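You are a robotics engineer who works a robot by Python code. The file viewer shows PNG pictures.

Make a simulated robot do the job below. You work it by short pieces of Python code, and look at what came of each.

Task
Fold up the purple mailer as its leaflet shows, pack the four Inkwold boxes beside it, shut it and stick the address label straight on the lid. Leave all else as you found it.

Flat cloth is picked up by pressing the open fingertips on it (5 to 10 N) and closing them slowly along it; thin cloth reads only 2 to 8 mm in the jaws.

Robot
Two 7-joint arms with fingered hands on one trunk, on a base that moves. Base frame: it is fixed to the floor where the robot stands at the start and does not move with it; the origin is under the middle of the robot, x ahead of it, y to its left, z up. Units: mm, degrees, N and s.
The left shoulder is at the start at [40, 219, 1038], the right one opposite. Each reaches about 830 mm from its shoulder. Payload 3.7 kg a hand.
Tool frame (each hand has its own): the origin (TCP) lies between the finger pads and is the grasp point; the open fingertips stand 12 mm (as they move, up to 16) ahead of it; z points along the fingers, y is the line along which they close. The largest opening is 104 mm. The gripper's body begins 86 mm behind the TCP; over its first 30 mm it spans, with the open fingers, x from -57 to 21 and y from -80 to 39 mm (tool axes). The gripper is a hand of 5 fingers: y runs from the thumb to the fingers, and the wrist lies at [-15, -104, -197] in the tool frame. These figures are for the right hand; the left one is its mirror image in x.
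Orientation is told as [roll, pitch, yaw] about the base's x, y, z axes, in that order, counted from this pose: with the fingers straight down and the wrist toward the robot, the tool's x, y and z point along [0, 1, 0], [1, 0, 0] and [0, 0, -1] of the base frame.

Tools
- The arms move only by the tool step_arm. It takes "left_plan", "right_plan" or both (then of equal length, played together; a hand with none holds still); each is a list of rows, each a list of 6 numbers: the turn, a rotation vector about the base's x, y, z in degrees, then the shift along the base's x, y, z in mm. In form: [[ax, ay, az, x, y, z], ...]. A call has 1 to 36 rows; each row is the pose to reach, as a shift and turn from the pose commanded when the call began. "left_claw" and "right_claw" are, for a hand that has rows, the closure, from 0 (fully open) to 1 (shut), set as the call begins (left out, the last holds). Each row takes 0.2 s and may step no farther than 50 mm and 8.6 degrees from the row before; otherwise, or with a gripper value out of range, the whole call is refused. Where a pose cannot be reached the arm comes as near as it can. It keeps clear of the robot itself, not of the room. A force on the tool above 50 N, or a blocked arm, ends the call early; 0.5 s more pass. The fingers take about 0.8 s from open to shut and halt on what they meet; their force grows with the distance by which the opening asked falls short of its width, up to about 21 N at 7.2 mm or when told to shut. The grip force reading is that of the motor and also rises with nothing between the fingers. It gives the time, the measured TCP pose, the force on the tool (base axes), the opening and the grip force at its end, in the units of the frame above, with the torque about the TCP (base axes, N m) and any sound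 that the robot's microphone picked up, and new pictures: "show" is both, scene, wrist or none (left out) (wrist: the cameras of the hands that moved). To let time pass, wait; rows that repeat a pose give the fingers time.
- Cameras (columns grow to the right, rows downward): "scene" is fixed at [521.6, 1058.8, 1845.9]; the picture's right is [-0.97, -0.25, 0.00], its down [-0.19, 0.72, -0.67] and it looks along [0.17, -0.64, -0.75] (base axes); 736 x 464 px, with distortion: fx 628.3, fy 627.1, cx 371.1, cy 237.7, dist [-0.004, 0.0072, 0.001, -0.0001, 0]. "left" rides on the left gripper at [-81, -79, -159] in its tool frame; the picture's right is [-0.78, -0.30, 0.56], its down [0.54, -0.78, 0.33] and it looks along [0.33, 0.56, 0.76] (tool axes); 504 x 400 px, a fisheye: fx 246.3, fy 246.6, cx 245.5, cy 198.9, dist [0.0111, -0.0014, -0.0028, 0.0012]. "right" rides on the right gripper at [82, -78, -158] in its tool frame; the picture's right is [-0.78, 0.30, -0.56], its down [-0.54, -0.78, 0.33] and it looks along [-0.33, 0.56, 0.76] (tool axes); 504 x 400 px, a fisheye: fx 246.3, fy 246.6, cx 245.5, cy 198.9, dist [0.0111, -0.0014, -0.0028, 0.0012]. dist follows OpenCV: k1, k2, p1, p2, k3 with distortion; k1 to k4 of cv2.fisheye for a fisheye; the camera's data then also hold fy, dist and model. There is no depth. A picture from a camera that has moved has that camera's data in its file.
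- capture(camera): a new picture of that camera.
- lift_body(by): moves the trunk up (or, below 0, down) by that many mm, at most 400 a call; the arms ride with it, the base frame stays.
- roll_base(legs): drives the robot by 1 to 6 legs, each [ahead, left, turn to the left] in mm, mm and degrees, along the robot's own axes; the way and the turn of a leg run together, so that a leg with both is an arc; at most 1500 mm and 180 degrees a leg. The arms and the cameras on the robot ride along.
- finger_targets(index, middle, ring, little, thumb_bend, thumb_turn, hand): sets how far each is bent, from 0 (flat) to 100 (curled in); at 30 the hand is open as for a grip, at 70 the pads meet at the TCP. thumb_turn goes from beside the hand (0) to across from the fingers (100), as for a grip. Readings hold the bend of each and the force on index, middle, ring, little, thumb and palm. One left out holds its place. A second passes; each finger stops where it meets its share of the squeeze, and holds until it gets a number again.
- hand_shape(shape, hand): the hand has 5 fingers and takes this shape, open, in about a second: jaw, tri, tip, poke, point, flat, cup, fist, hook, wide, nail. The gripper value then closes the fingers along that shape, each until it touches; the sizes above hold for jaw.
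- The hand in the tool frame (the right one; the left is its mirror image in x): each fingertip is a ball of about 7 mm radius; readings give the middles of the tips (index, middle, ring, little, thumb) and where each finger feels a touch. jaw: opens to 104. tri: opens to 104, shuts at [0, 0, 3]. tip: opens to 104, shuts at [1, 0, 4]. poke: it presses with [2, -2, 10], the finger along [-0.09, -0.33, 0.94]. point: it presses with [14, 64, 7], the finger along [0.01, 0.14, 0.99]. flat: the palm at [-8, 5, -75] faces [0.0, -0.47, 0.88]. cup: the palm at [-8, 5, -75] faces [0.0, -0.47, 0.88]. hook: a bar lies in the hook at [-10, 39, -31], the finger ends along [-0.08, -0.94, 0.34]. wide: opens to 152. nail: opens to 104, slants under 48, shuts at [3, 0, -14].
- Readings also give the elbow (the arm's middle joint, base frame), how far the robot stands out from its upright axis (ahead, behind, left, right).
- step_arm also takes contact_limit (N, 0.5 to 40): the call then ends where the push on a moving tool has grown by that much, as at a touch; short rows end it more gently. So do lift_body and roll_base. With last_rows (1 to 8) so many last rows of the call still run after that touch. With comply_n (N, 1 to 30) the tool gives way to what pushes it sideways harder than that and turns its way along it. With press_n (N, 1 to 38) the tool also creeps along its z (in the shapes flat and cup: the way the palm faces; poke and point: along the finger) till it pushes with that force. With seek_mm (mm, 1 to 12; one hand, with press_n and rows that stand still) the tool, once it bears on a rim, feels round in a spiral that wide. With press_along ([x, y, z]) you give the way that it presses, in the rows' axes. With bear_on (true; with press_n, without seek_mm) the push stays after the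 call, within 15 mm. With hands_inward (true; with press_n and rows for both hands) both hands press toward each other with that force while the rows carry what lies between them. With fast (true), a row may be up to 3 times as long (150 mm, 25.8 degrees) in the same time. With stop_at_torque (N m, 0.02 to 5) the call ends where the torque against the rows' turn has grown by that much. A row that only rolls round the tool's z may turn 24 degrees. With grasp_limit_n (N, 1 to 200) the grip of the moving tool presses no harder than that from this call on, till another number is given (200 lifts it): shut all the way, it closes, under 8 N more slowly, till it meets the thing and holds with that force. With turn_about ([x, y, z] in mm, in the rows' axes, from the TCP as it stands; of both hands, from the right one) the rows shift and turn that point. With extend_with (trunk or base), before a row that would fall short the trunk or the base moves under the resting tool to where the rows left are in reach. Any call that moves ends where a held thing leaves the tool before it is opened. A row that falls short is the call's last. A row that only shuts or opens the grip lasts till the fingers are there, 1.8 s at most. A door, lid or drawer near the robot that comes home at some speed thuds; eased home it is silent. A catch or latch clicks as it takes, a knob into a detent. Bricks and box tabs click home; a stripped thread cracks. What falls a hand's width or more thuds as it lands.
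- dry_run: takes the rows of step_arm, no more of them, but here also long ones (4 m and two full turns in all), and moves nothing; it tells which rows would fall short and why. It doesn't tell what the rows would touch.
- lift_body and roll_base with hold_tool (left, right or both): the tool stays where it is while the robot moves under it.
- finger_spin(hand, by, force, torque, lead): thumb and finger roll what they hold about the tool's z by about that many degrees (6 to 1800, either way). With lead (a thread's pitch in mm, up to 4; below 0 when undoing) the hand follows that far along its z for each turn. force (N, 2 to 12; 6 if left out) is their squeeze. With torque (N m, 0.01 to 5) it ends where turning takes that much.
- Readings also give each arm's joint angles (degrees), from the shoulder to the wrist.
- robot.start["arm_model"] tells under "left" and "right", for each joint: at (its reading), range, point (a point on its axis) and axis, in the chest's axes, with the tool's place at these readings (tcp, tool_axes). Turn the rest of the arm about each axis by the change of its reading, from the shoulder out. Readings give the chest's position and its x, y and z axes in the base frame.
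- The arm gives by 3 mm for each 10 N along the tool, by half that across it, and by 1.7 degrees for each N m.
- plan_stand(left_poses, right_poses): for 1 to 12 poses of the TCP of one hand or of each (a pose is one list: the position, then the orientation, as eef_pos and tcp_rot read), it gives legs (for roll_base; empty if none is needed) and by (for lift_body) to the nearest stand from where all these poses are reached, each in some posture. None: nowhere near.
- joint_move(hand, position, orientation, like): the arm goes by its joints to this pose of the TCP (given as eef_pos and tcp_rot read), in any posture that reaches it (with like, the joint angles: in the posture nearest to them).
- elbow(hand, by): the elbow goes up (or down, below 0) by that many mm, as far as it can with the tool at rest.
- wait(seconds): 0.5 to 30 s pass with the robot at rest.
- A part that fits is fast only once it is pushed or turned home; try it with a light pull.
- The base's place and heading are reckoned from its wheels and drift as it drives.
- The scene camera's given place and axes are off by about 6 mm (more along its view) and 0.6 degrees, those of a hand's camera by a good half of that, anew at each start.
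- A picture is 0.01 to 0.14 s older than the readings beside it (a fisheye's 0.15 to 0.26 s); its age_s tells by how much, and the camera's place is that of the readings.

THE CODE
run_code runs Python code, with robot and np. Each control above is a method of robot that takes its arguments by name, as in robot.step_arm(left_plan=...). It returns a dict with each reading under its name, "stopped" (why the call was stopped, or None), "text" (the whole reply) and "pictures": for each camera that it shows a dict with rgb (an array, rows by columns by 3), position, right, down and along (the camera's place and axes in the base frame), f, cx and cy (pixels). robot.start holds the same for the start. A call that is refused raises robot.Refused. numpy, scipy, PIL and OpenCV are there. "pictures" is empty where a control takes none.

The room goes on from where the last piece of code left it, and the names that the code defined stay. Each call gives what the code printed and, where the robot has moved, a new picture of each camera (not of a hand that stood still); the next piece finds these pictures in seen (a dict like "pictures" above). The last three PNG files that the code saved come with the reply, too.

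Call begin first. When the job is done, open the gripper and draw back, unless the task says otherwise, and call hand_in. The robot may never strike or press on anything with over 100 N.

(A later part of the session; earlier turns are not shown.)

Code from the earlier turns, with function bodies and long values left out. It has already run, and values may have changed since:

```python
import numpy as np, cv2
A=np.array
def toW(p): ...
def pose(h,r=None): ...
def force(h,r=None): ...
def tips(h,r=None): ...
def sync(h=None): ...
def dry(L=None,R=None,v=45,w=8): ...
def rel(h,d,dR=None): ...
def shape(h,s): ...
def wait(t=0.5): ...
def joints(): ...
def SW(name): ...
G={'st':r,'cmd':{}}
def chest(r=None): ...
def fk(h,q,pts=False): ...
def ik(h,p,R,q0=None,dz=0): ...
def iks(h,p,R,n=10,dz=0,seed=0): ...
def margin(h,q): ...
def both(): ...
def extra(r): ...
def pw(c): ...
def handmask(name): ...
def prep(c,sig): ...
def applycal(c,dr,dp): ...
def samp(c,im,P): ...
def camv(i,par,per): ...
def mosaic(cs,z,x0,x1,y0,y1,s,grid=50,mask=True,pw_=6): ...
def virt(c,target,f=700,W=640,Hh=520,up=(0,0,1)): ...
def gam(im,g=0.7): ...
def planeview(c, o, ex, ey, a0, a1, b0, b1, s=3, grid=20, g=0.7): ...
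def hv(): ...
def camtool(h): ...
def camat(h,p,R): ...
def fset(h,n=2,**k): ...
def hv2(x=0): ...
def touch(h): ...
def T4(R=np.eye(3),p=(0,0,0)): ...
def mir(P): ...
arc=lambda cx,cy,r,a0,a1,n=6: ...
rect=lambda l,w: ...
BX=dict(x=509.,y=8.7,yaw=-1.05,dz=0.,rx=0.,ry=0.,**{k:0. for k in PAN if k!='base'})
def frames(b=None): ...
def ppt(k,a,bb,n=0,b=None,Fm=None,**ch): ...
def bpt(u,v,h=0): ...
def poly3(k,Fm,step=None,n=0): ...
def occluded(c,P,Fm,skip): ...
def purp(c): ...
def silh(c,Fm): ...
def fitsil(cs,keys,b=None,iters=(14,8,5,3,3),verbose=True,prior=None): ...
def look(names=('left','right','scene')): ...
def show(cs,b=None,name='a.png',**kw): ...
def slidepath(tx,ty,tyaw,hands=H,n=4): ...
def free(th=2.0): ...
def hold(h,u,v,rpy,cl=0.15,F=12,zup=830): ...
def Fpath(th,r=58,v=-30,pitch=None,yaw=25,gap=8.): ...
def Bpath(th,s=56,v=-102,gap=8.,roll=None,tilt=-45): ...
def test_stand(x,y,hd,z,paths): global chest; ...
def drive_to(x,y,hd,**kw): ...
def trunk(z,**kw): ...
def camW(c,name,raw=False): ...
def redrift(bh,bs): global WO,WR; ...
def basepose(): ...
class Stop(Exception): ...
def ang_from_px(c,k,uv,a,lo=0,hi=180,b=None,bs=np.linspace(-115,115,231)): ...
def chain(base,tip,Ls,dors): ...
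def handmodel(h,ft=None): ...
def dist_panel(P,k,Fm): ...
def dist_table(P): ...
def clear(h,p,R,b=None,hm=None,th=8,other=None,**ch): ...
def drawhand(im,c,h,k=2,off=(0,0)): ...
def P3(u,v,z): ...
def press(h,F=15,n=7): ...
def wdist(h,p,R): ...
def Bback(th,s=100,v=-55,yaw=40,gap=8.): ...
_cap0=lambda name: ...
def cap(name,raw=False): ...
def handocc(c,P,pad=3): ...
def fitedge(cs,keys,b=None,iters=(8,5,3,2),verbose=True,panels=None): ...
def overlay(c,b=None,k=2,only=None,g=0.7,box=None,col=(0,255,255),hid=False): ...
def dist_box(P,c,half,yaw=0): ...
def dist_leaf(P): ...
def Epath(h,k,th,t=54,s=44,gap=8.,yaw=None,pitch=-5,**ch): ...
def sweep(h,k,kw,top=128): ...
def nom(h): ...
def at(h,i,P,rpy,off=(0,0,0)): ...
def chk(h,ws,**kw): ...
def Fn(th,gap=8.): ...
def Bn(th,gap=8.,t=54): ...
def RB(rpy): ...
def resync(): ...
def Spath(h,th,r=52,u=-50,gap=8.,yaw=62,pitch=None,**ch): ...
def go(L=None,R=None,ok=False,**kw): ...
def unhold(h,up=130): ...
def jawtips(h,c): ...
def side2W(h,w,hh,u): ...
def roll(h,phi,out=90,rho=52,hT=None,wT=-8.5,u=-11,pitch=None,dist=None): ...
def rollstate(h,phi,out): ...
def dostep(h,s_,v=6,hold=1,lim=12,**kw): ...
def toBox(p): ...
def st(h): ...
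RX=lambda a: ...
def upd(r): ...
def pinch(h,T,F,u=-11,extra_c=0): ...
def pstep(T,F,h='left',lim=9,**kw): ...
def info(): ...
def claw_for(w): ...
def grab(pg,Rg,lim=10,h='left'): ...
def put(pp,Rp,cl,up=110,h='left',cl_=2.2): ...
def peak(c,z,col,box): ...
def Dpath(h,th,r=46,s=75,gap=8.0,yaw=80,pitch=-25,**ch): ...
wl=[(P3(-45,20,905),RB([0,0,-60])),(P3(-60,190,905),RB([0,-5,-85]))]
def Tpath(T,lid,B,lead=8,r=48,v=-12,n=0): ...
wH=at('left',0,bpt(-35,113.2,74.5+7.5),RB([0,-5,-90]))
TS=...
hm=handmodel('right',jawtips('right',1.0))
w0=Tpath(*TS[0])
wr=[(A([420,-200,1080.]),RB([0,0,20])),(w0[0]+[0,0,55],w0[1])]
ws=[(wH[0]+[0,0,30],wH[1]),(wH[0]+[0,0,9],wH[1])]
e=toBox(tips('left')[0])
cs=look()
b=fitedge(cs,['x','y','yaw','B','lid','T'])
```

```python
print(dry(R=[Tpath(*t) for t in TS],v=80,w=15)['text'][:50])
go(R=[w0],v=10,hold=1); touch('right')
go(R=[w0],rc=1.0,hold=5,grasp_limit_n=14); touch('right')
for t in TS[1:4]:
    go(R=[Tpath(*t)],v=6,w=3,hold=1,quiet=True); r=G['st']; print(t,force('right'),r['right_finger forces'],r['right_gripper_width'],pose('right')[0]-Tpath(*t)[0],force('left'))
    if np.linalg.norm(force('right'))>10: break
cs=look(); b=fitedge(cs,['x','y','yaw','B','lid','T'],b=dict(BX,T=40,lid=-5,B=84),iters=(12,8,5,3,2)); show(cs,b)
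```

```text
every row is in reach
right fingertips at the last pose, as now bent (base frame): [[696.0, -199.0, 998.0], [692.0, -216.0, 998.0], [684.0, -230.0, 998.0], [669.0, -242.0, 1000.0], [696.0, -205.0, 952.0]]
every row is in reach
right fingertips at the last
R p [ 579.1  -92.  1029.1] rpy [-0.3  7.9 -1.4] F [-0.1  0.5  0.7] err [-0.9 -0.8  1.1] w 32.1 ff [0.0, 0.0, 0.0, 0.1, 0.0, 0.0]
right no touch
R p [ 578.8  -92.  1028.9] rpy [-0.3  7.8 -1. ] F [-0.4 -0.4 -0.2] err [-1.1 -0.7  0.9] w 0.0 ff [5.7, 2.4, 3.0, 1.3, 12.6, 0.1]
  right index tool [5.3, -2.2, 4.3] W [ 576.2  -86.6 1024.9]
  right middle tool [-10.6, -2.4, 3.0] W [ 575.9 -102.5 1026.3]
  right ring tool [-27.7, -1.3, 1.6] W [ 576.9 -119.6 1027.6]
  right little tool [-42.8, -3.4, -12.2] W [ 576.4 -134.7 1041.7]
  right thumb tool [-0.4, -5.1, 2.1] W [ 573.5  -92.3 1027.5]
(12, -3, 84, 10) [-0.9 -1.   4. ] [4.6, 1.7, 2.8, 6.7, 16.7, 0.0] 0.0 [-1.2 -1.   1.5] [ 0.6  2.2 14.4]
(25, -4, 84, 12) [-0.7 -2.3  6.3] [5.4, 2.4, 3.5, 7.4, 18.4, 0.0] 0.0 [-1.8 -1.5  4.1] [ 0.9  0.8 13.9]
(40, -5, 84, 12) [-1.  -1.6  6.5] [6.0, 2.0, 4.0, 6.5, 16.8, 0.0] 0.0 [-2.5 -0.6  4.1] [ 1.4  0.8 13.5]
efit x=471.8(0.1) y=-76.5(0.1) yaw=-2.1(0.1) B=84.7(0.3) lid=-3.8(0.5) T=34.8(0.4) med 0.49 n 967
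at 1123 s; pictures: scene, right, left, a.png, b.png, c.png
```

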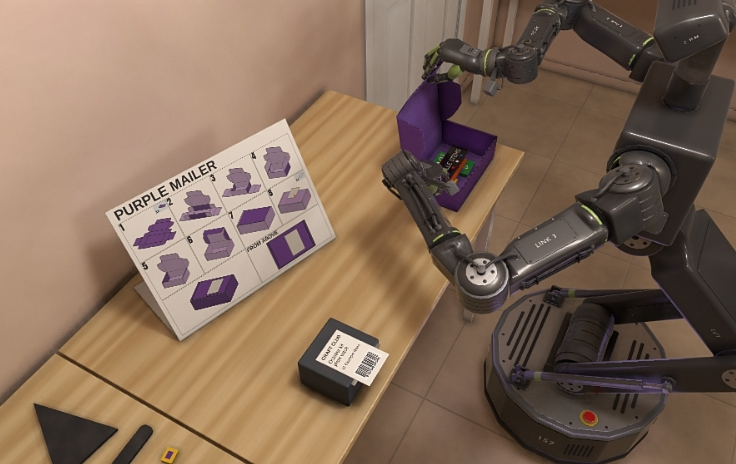

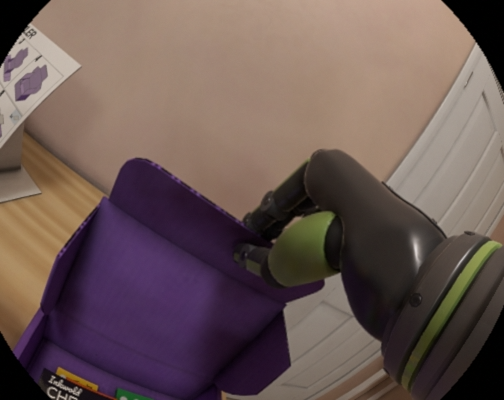

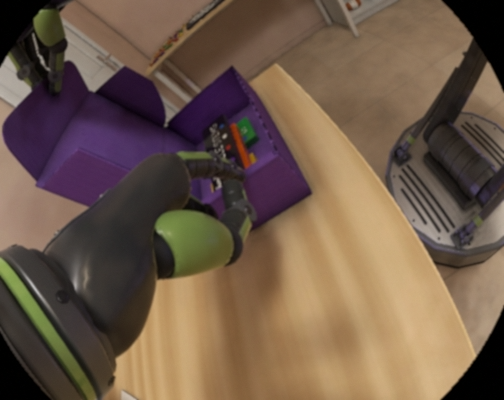

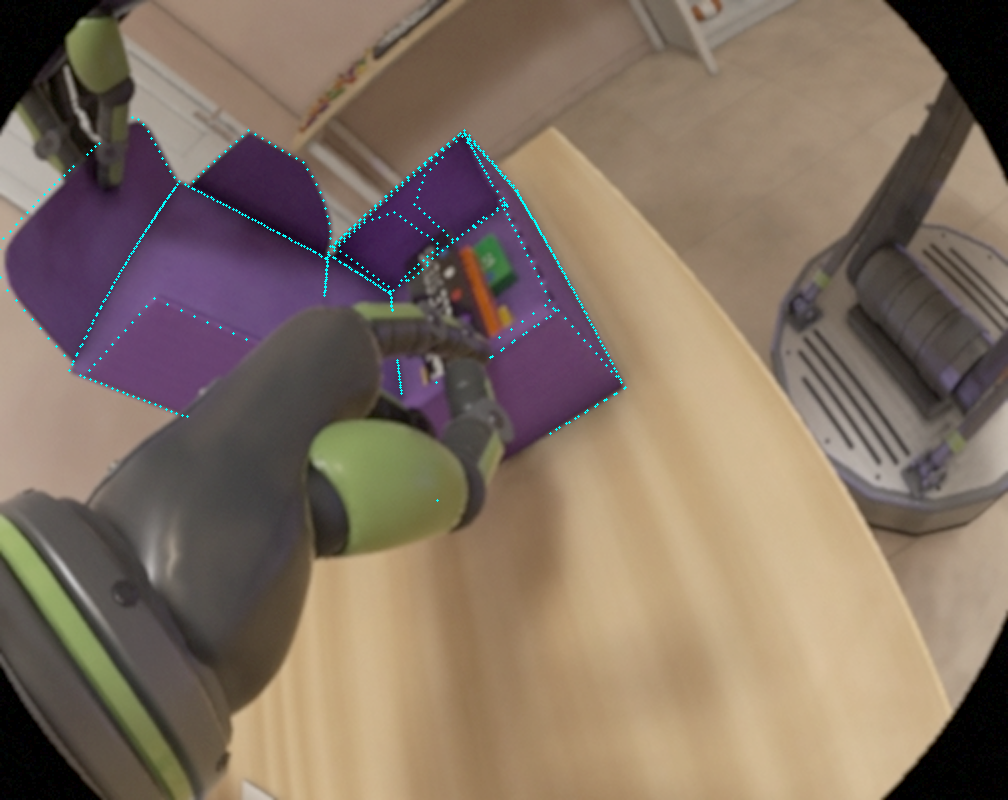

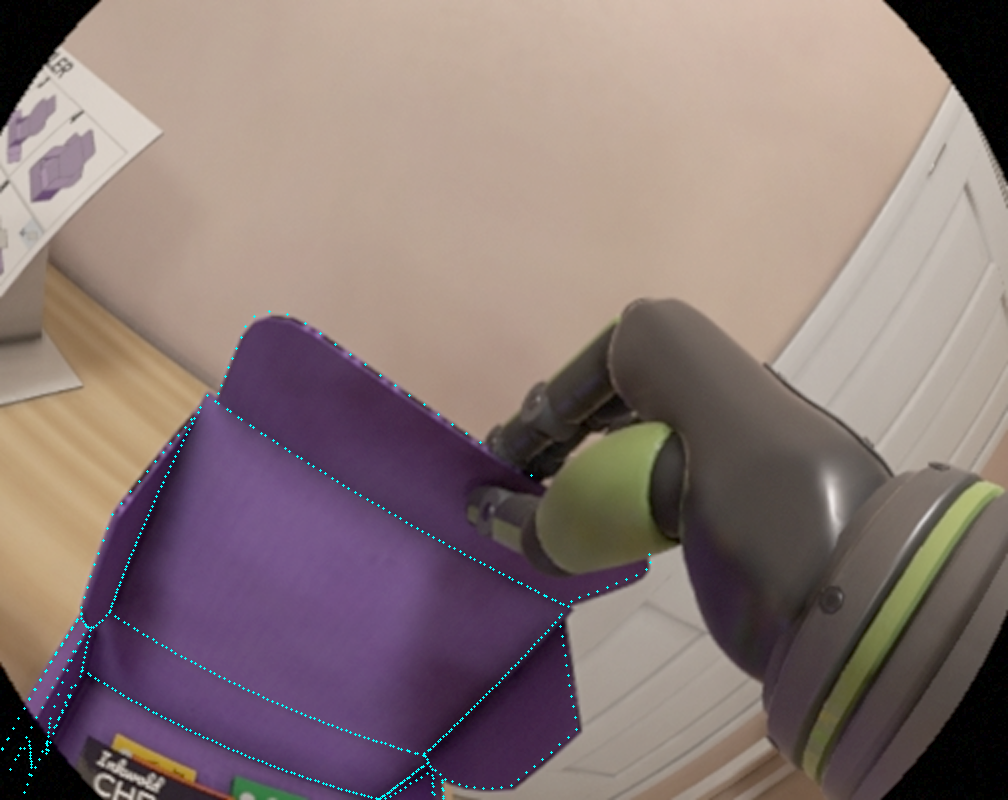

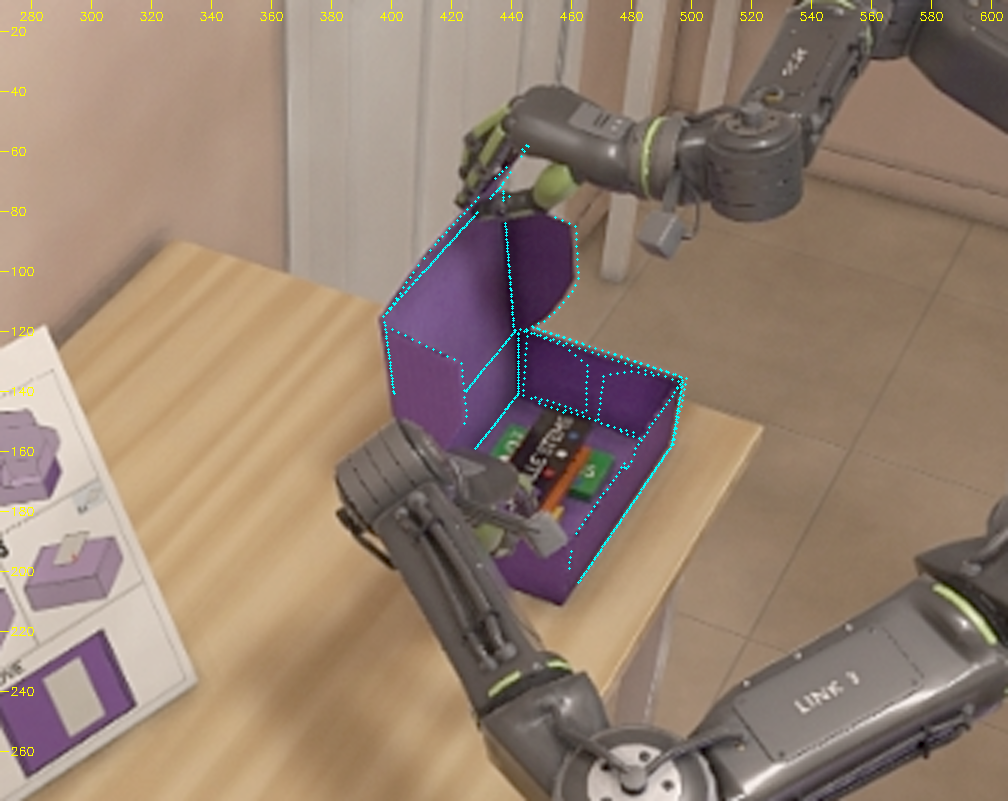

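```python
for t in TS[4:]:
    go(R=[Tpath(*t)],v=6,w=3,hold=1,quiet=True); r=G['st']; print(t,force('right'),r['right_finger forces'],r['right_gripper_width'],pose('right')[0]-Tpath(*t)[0],force('left'),toW(r['right_elbow']).round(0))
    if np.linalg.norm(force('right'))>11: break
cs=look(); b=fitedge(cs,['x','y','yaw','B','lid','T'],b=dict(b,T=t[0]-3,lid=-5,B=84),iters=(12,8,5,3,2)); show(cs,b)
```

```text
(55, -5, 84, 10) [-1.4 -1.8  5.4] [5.0, 2.3, 3.8, 5.8, 14.2, 0.0] 0.0 [-1.1  0.2  2.5] [ 1.2  0.6 15.2] [ 337. -393. 1091.]
(70, -5, 84, 8) [-1.2 -0.8  4.2] [5.1, 2.3, 4.1, 4.4, 13.5, 0.0] 0.0 [-2.1 -0.1  3. ] [-0.2  0.5 13.4] [ 346. -383. 1074.]
(85, -5, 84, 5) [-1.2 -1.   3.5] [5.6, 2.6, 4.4, 3.1, 12.6, 0.0] 0.0 [-1.  -0.8  4.6] [ 0.1  0.4 13. ] [ 344. -373. 1037.]
(102, -5, 84, 2) [-1.4 -0.9  2.3] [5.6, 2.8, 4.0, 3.4, 12.9, 0.0] 0.0 [ 0.4 -0.6  1.8] [ 0.5  0.7 14.2] [ 336. -370.  981.]
efit x=473.2(0.2) y=-78.5(0.2) yaw=-1.7(0.1) B=86.2(0.5) lid=-8.2(0.7) T=103.1(0.2) med 0.47 n 703
at 1129 s; pictures: scene, right, a.png, b.png, c.png
```

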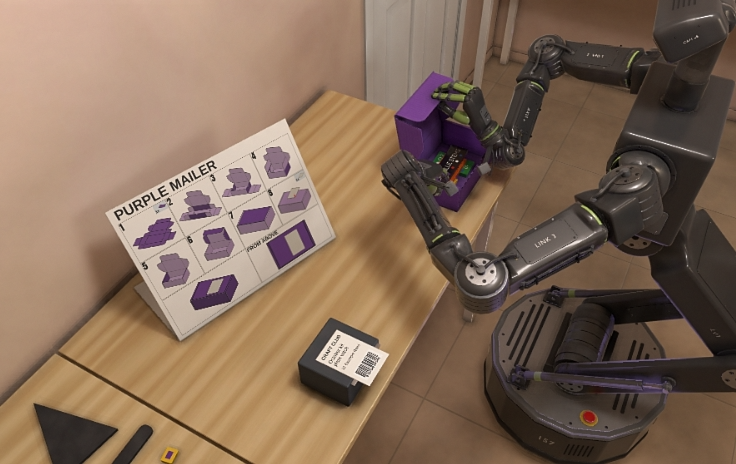

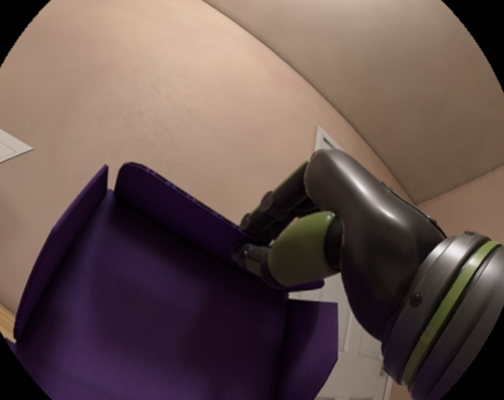

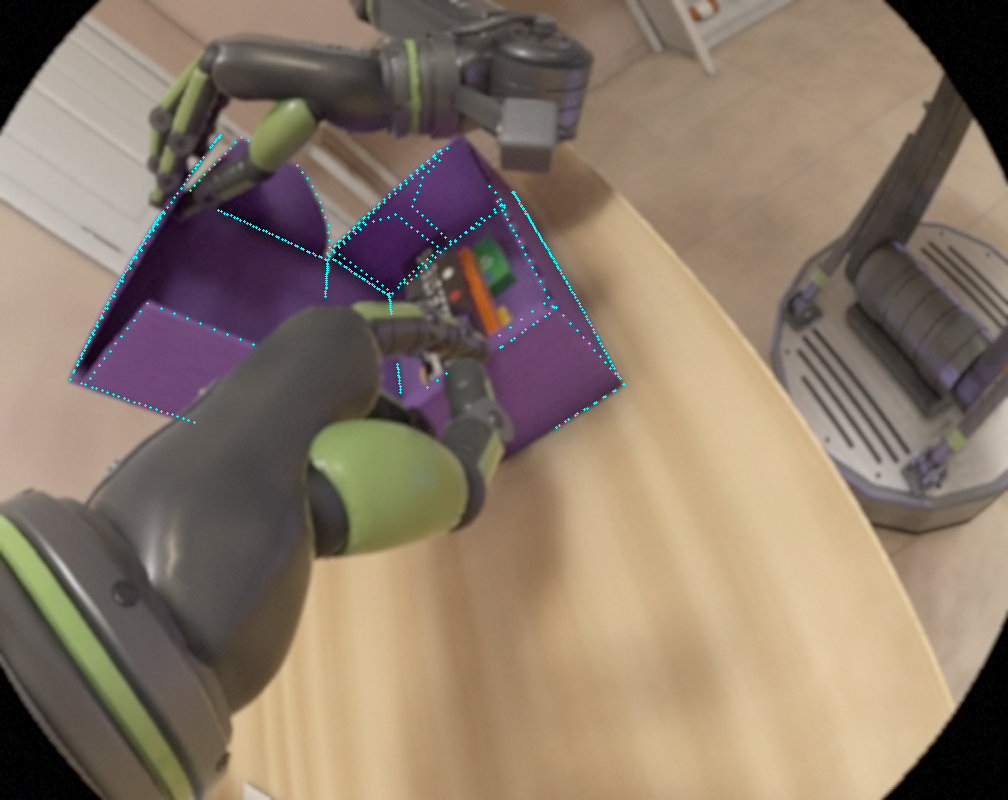

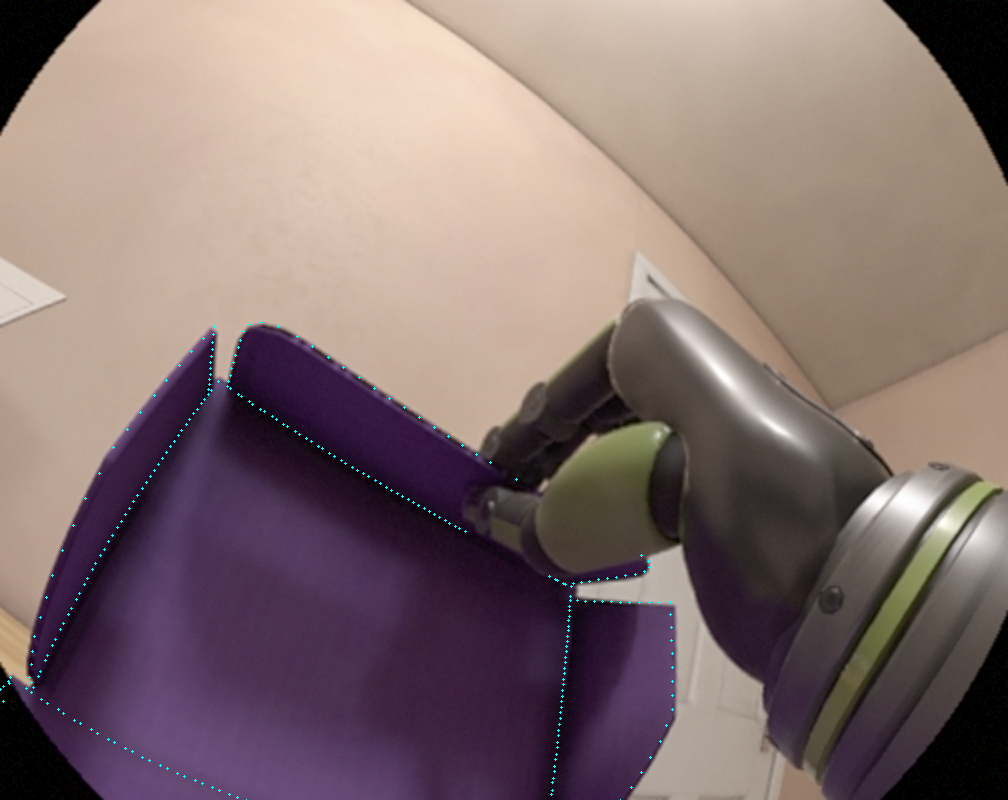

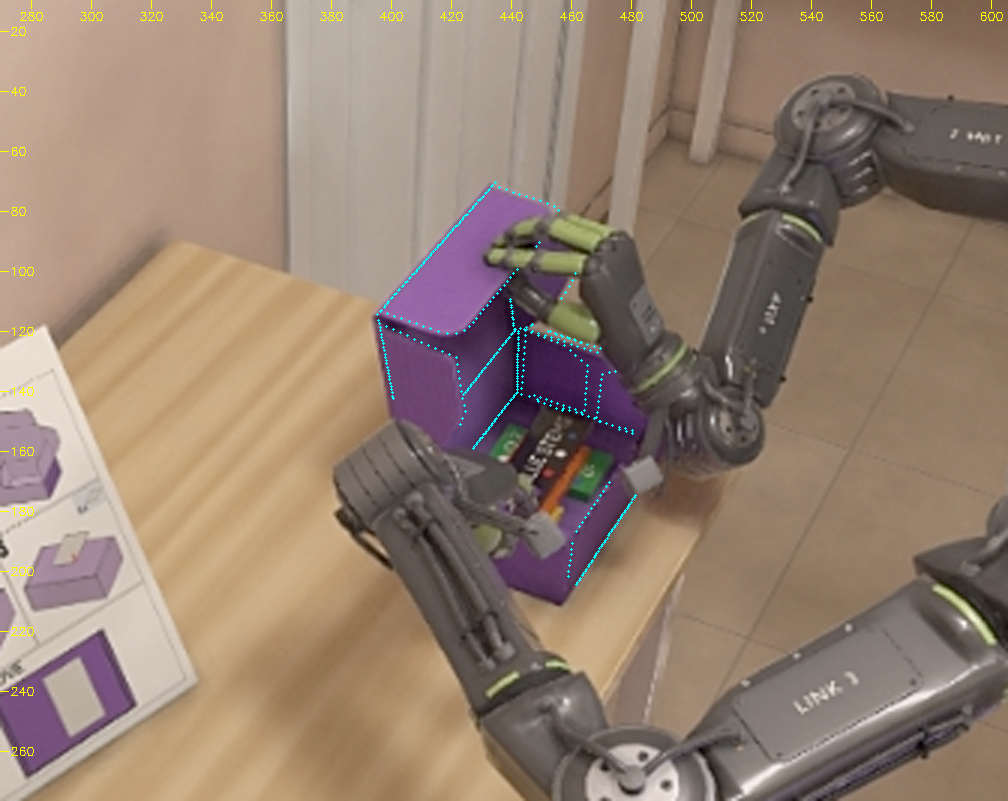

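```python
go(R=[Tpath(85,-4,84,0),Tpath(67,-3,84,0)],v=7,w=4,hold=1); 
r=go(R=[rel('right',[0,0,0])],rc=0.68,hold=5,ok=True,grasp_limit_n=200); sync('right'); touch('right')
p,R=pose('right')
go(R=[(p-R[:,2]*55,R)],v=12,hold=2,ok=True)
cs=look(); b=fitedge(cs,['x','y','yaw','B','lid','T','DL','DR'],b=dict(b,T=67,lid=-3,B=84),iters=(12,8,5,3,2)); show(cs,b)
```

```text
R p [ 532.4  -89.9 1004. ] rpy [ -0.6 -58.   -0.7] F [0.1 0.6 0.1] err [-0.1  0.3  0.2] w 0.0 ff [5.5, 3.0, 2.7, 2.1, 13.2, 0.0]
R p [ 532.6  -89.8 1003.8] rpy [ -0.  -58.2  -1.2] F [ 0.4  0.4 -0.2] err [ 0.1  0.3 -0. ] w 31.6 ff [0.0, 0.0, 0.1, 0.0, 0.0, 0.0]
right no touch
R p [ 484.8  -89.5 1032.8] rpy [ -0.  -58.2  -1.2] F [ 0.2 -0.1 -0.4] err [-1.  -0.7  0. ] w 31.6 ff [0.0, 0.1, 0.0, 0.1, 0.0, 0.1]
efit x=473.4(0.1) y=-78.9(0.2) yaw=-1.7(0.1) B=86.4(0.4) lid=-4.6(0.6) T=68.9(0.2) DL=90.6(0.3) DR=84.4(0.6) med 0.46 n 992
at 1135 s; pictures: scene, right, a.png, b.png, c.png
```

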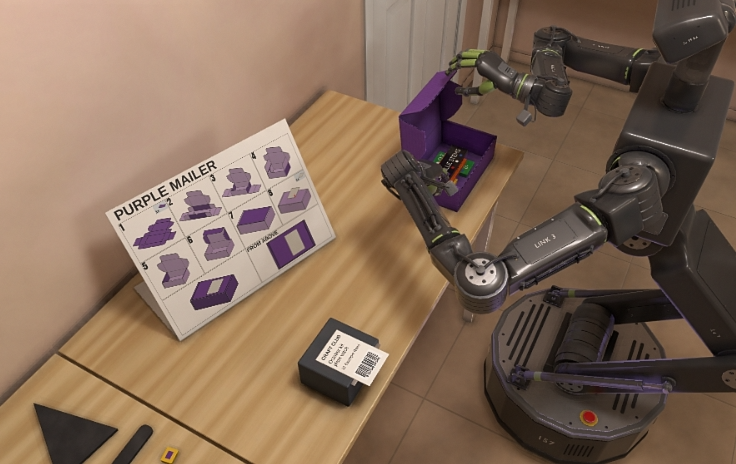

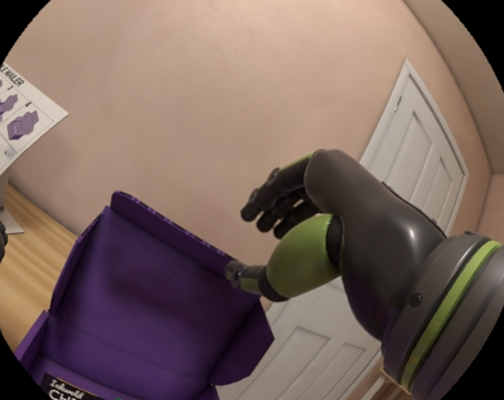

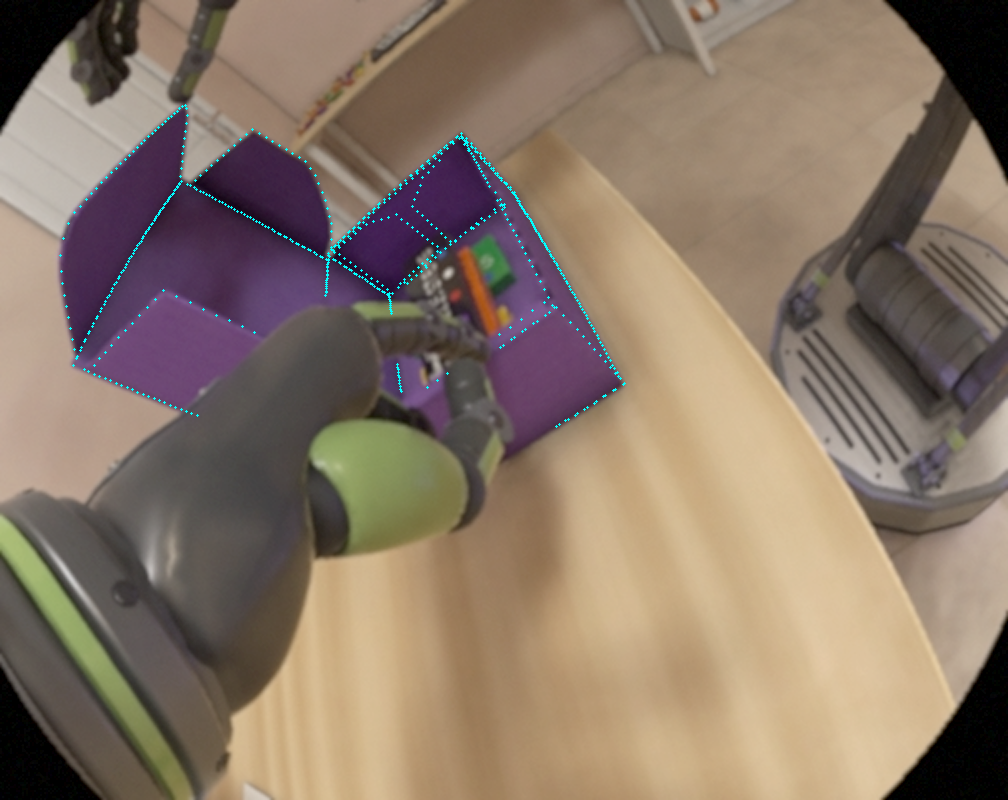

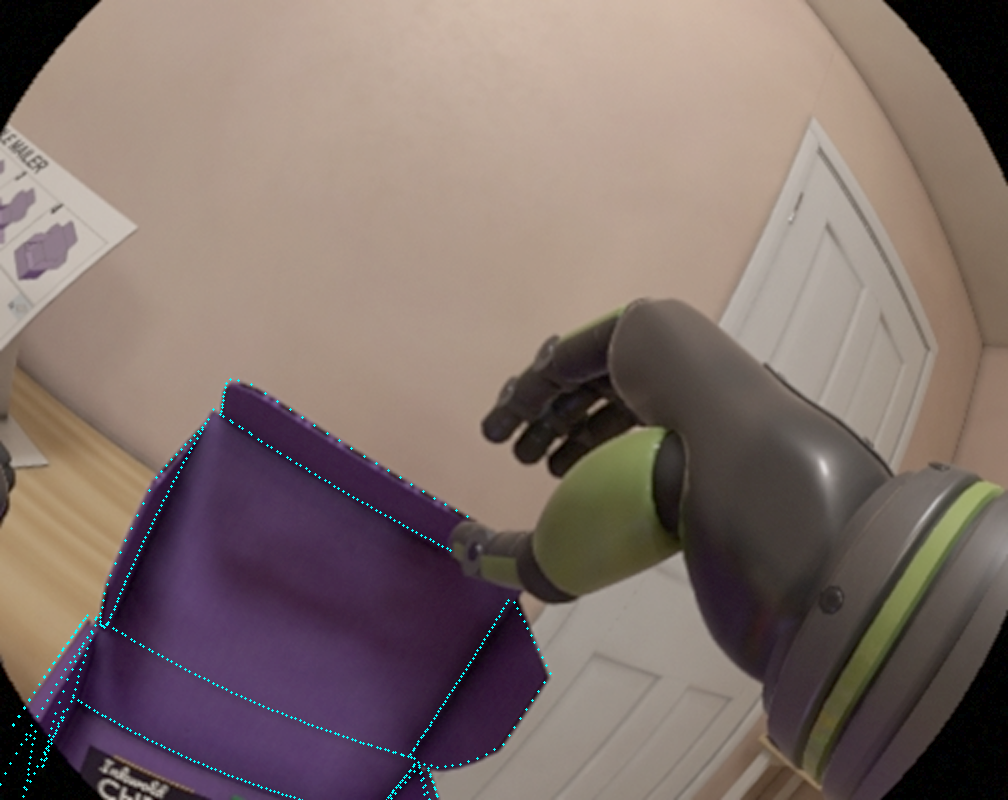

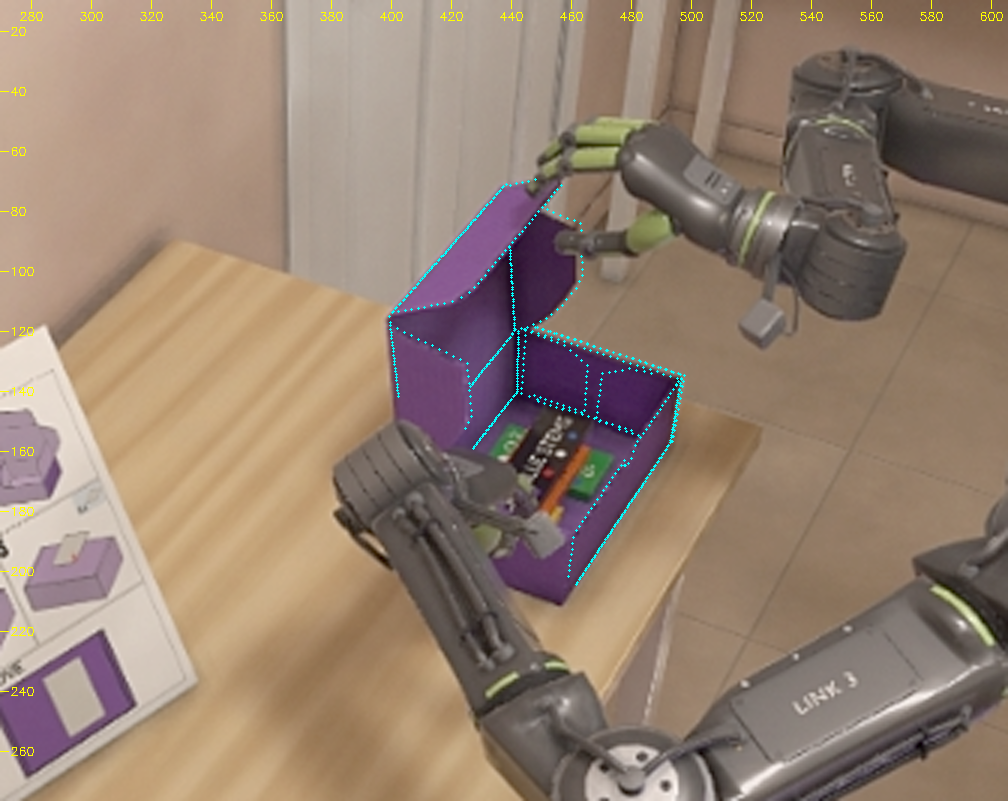

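```python
BX.update(B=85,lid=-3,T=69,DL=89,DR=87)
unhold('left',25)
wH=at('left',0,bpt(-62,114,74.5+7.5),RB([0,-9,-90]))
go(L=[(wH[0]+[0,0,9],wH[1])],v=10,w=4,hold=2,quiet=True)
cs=look(); b=fitedge(cs,['x','y','yaw','B','lid','T','DL','DR']); 
def Lpath(al,T,df=30,rt=42,gt=8.,gf=8.,B=89,pitch=None,dist=None,v=10):
    lid=180-al-B
    F=toBox(ppt('lid',144.5-df,v,-gf,lid=lid,B=B))[[0,2]]
    if pitch is None:
        Th=toBox(ppt('T',rt,v,-gt,lid=lid,B=B,T=T))[[0,2]]; D=F-Th; dist=np.linalg.norm(D); pitch=-np.degrees(np.arctan2(D[1],D[0]))
    R=RB([0,pitch,0]); Fw=bpt(F[0],v,F[1]); c=float(np.clip((59-dist/2)/51.5,0,1))
    return (Fw-R[:,1]*dist/2-R[:,2]*3.5,R),c,pitch,dict(lid=lid,B=B,T=T)
LS=[dict(al=100,T=69,df=16,B=85,gf=18,pitch=22,dist=116),dict(al=97,T=69,df=16,B=85,pitch=22,dist=116),dict(al=85,T=69,df=18,pitch=20,dist=116),dict(al=72,T=69,df=22,pitch=18,dist=108),dict(al=60,T=69,df=26,pitch=12,dist=96),dict(al=48,T=69,df=30,gt=16),dict(al=45,T=72),dict(al=40,T=88),dict(al=35,T=101),dict(al=31,T=108),dict(al=22,T=108)]
for s_ in LS:
    w_,c,pt,ch=Lpath(**s_); print(s_['al'],s_['T'],'c',round(c,2),'pitch',round(pt),round(wdist('right',*w_)),str(clear('right',*w_,hm=handmodel('right',jawtips('right',c)),th=7,**ch))[:130],'| L',str(clear('left',*wH,th=3,**ch))[:80])
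```

```text
efit x=471.2(0.2) y=-76.2(0.2) yaw=-2.9(0.1) B=85.5(0.4) lid=-2.6(0.7) T=69.0(0.3) DL=89.8(0.3) DR=84.5(0.5) med 0.48 n 945
100 69 c 0.02 pitch 22 541  | L L~index3:2 Lb~index3:1 Li~index3:2
97 69 c 0.02 pitch 22 528 lid~index3:-1 lid~index2:-1 lid~middle3:-0 T~index3:-1 T~index2:-1 T~little3:5 | L L~index3:2 Lb~index3:1 Li~index3:2
85 69 c 0.02 pitch 20 493 lid~middle3:-0 lid~index3:0 lid~index2:2 T~index3:2 T~index2:2 | L L~index3:2 Lb~index3:1 Li~index3:2
72 69 c 0.1 pitch 18 462 lid~middle3:-0 lid~index3:0 lid~ring3:3 T~index3:7 T~index2:7 | L L~index3:2 Lb~index3:1 Li~index3:2
60 69 c 0.21 pitch 12 422 lid~middle3:-0 lid~index3:0 lid~ring3:3 T~thumb3:6 | L L~index3:2 Lb~index3:1 Li~index3:2
48 69 c 0.44 pitch 13 416 lid~middle3:-1 lid~index3:-0 lid~ring3:3 | L L~index3:2 Lb~index3:1 Li~index3:2
45 72 c 0.49 pitch 3 378 lid~middle3:-1 lid~index3:-0 lid~ring3:3 T~thumb3:0 | L L~index3:2 Lb~index3:1 Li~index3:2
40 88 c 0.53 pitch -12 330 lid~middle3:-1 lid~index3:-0 lid~ring3:3 T~thumb3:0 | L L~index3:2 Lb~index3:1 Li~index3:2
35 101 c 0.57 pitch -25 303 lid~middle3:-1 lid~index3:-0 lid~ring3:2 T~thumb3:0 | L L~index3:2 Lb~index3:1 Li~index3:2
31 108 c 0.6 pitch -33 294 lid~middle3:-0 lid~index3:-0 lid~ring3:2 T~thumb3:0 | L L~index3:2 Lb~index3:1 Li~index3:2
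22 108 c 0.6 pitch -42 296 F~thumb3:5 lid~middle3:-0 lid~index3:-0 lid~ring3:2 T~thumb3:0 | L L~index3:2 Lb~index3:1 Li~index3:2
at 1140 s; pictures: scene, left
```

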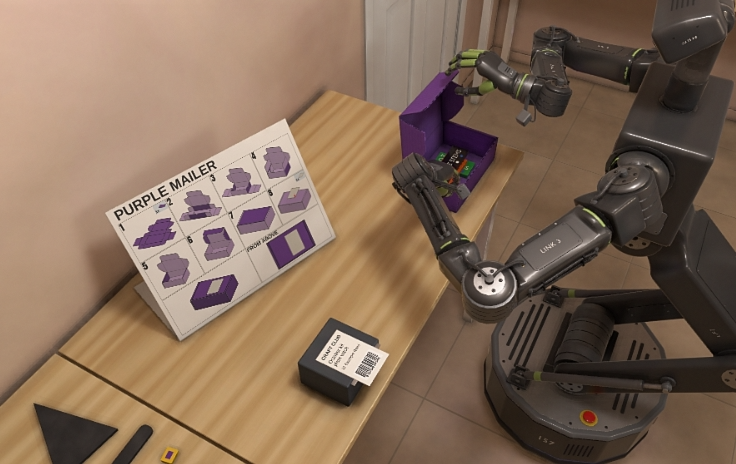

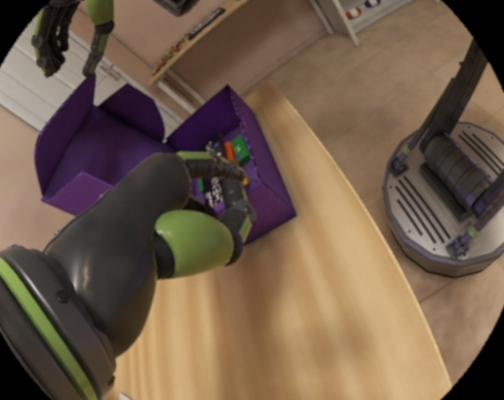

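```python
b=fitedge(cs,['x','y','yaw','B','lid','T','DL','DR','F'],b=b,iters=(4,3,2,2)); show(cs,b)
BX.update({k:b[k] for k in ['x','y','yaw','B','lid','DL','DR','T']}); print(toBox(tips('left')[0]).round(1))
```

```text
efit x=470.8(0.2) y=-76.2(0.2) yaw=-2.9(0.1) B=84.9(0.4) lid=-1.9(0.7) T=69.1(0.3) DL=89.5(0.3) DR=84.6(0.5) F=91.8(0.3) med 0.49 n 935
[-63.8 111.1  92.3]
at 1140 s; pictures: a.png, b.png, c.png
```

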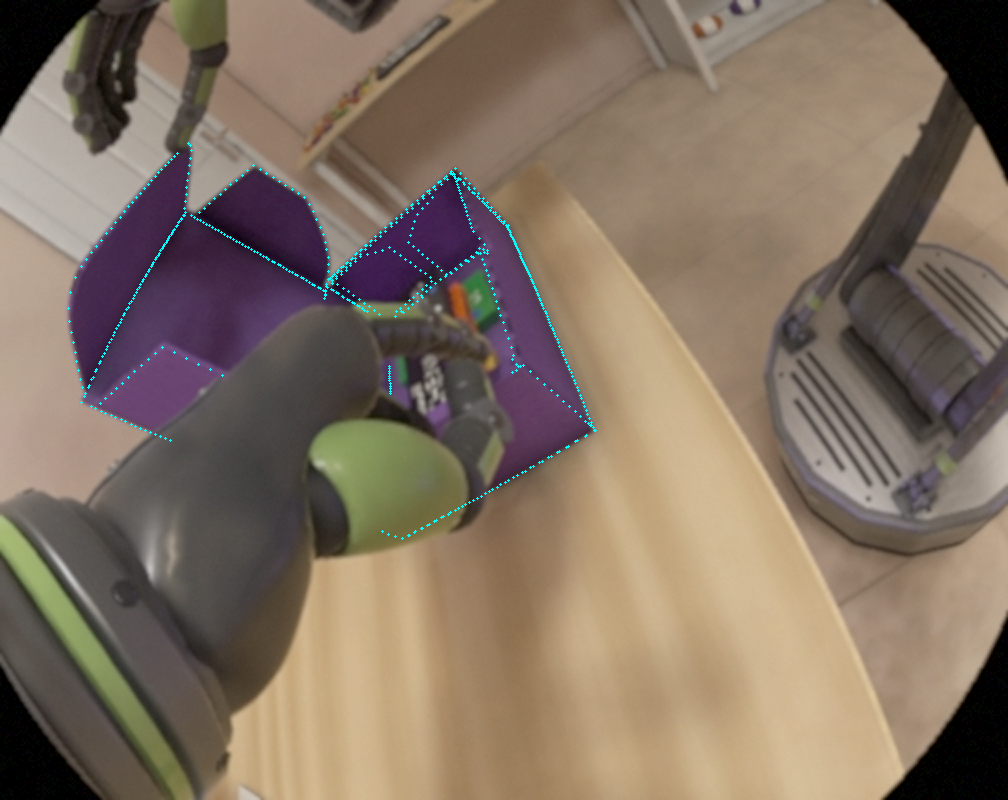

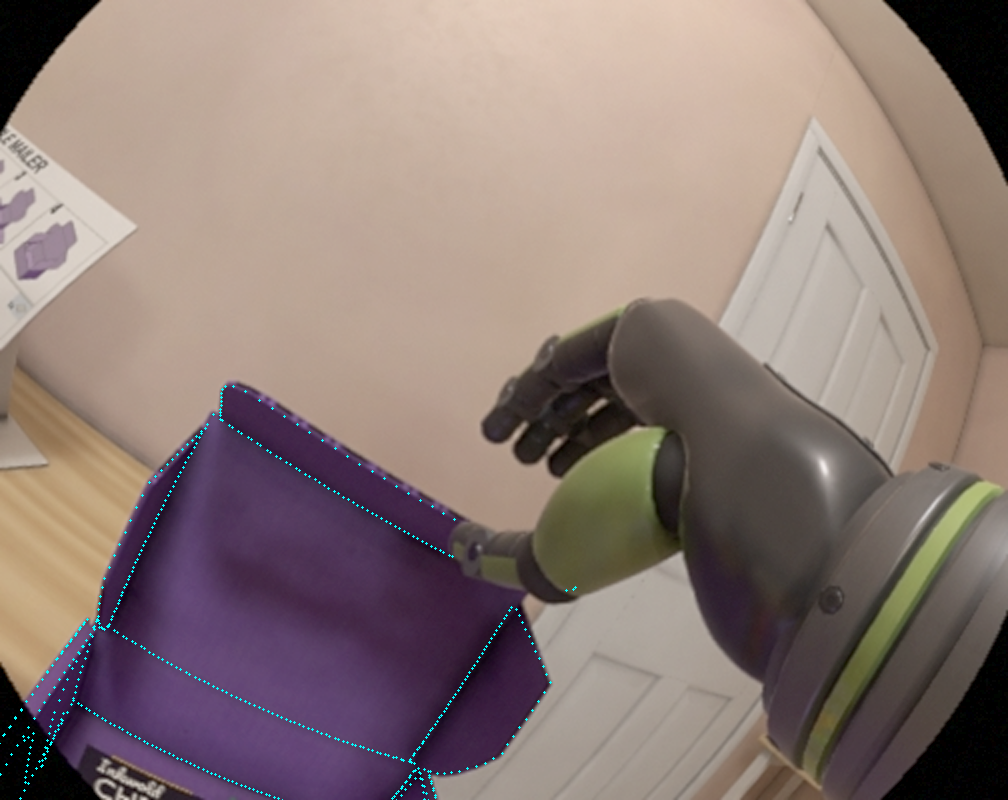

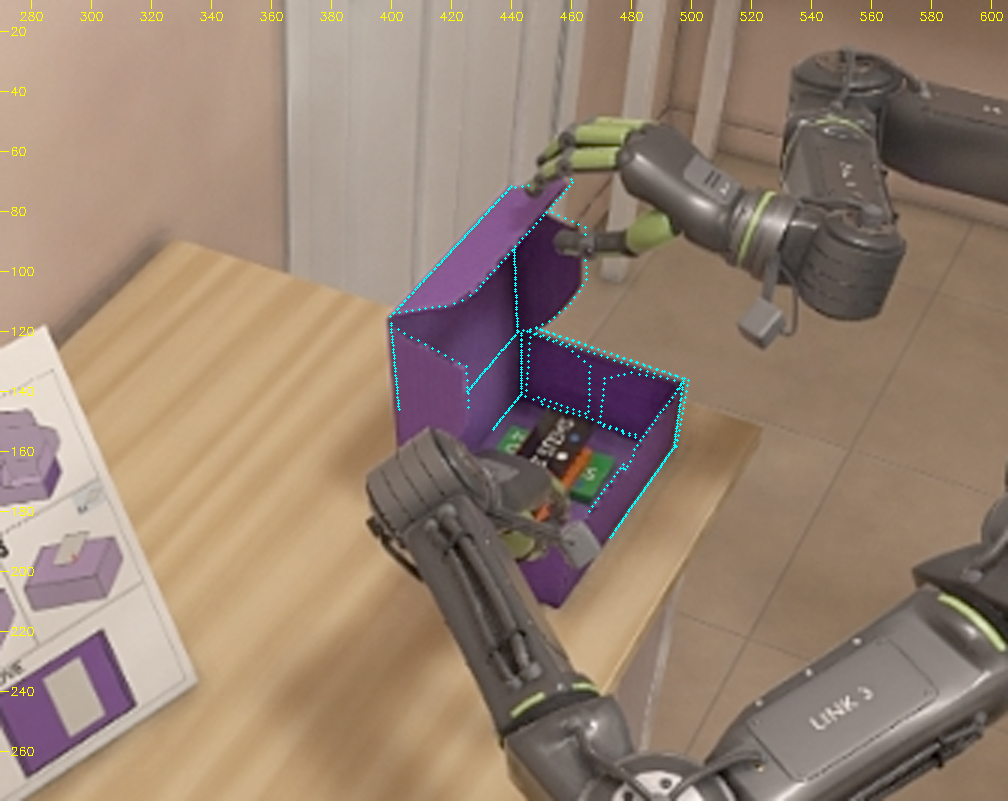

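```python
e=toBox(tips('left')[0]); d=bpt(-46,113.7,0)-bpt(e[0],e[1],0)
go(L=[rel('left',[d[0],d[1],0])],v=6,hold=2,quiet=True); print(toBox(tips('left')[0]).round(1))
go(L=[rel('left',[0,0,-18])],v=4,contact_limit=2.5,quiet=True); touch('left')
press('left',18,9); print(toBox(tips('left')[0]).round(1))
for s_ in LS: s_['v']=45
w0,c0,_,_=Lpath(**LS[0])
go(R=[rel('right',[-15,0,15])],rc=c0,v=12,hold=3,quiet=True)
wr=[(A([470,-70,1075.]),RB([0,-25,0])),(w0[0]+[-10,0,75],RB([0,12,0])),(w0[0]+[3,0,45],w0[1]),w0]
chk('right',wr,other=True); print(dry(R=wr+[Lpath(**s_)[0] for s_ in LS],v=80,w=15)['text'][:100])
```

```text
[-46.4 114.7  91.9]
  >> stopped in row 5 (left hand): the force on the tool changed by as much as was asked; the commanded pose now lies on the row's line, as far along as the tool got
  left index tool [-13.5, 63.0, 5.4] W [431.2  38.4 836.5]
L p [446.1  99.3 826.7] rpy [  0.1 -11.4 -91.2] F [-0.9  3.  18.5] err [0. 0. 0.] w 0.3 ff [18.2, 0.1, 0.0, 0.1, 0.0, 0.1]
  left index tool [-13.8, 63.6, 2.5] W [431.   36.8 836.8]
[-46.  111.2  78.8]
right clear: {}
   wrist dist 291 573
every row is in reach
right fingertips at the last pose, as now bent (base frame): [[646.0, -127.0, 905.0], [642.0, -144.0, 905.0], [635.0, -159.0, 908.0], [617.0, -170.0, 921.0], [560.0, -109.0, 828.0]]
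every row is in reach
right fingertips at the last pose, as now bent (base frame): [[646.0, -127.0,
at 1146 s; pictures: scene, right, left
```

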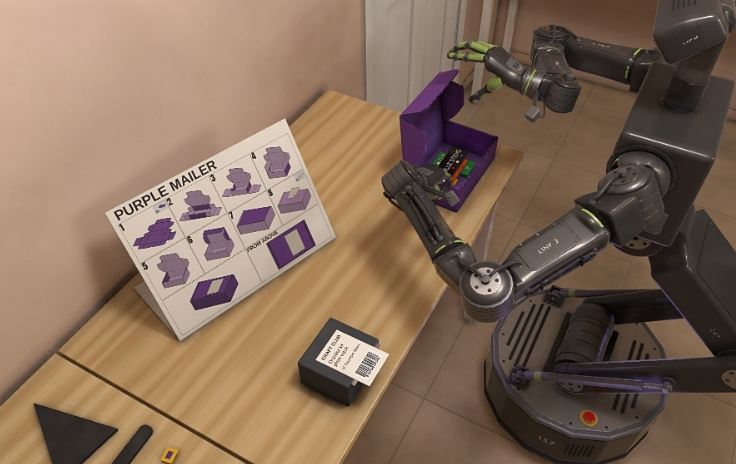

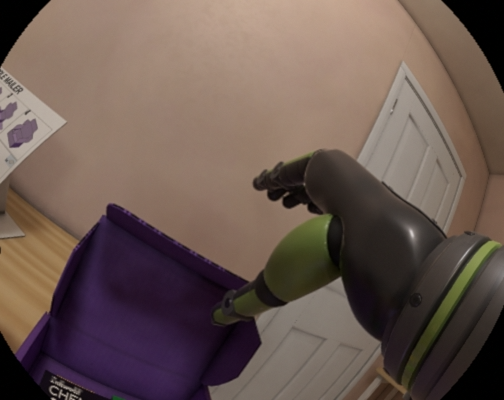

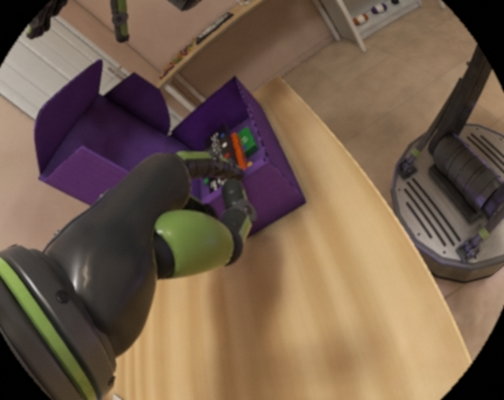

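```python
go(R=wr[:3],v=25,w=6,quiet=True); go(R=wr[3:],v=10,hold=1); touch('right')
def lstep(s_,lim=7,v=7):
    w_,c,pt,ch=Lpath(**s_)
    go(R=[w_],rc=c,v=v,w=3,hold=1,quiet=True); r=G['st']
    print(s_['al'],s_['T'],'c',round(c,2),'F',force('right'),r['right_finger forces'],r['right_gripper_width'],'err',pose('right')[0]-w_[0],'L',force('left'))
    if np.linalg.norm(force('right'))>lim: raise Stop('force')
    return ch
for s_ in LS[1:5]: ch=lstep(s_)
cs=look(); b=fitedge(cs,['x','y','yaw','B','lid','T','DL','DR'],b=dict(BX,**ch),iters=(12,8,5,3,2)); show(cs,b)
```

```text
R p [540.3 -36.  983.4] rpy [-0.3 22.  -3. ] F [-0.2 -0.1  0.5] err [-1.3 -1.3  1.1] w 102.1 ff [0.1, 0.0, 0.0, 0.0, 0.0, 0.0]
right no touch
97 69 c 0.02 F [1.  0.  0.7] [0.1, 0.1, 0.0, 0.0, 0.0, 0.0] 102.1 err [-1.6 -2.7  1.4] L [-0.5  0.1 17.1]
85 69 c 0.02 F [ 0.5 -0.5 -1. ] [0.5, 0.4, 0.1, 0.0, 0.1, 0.0] 102.5 err [-0.5 -2.1  0.1] L [-0.7  1.1 18.4]
72 69 c 0.1 F [ 1.1 -0.9  1.8] [1.8, 0.3, 0.1, 0.0, 0.0, 0.0] 93.9 err [0.2 0.4 1. ] L [-1.6  2.7 18.4]
60 69 c 0.21 F [ 1.8 -0.5  4.1] [1.3, 1.8, 0.4, 0.1, 1.0, 0.0] 87.6 err [-0.3 -1.4  1.9] L [-0.2  0.3 17.8]
efit x=469.5(0.1) y=-78.5(0.2) yaw=-3.2(0.1) B=91.2(0.3) lid=24.4(0.4) T=67.2(0.4) DL=85.6(0.4) DR=85.3(3.3) med 0.46 n 884
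at 1158 s; pictures: scene, right, left, a.png, b.png, c.png
```

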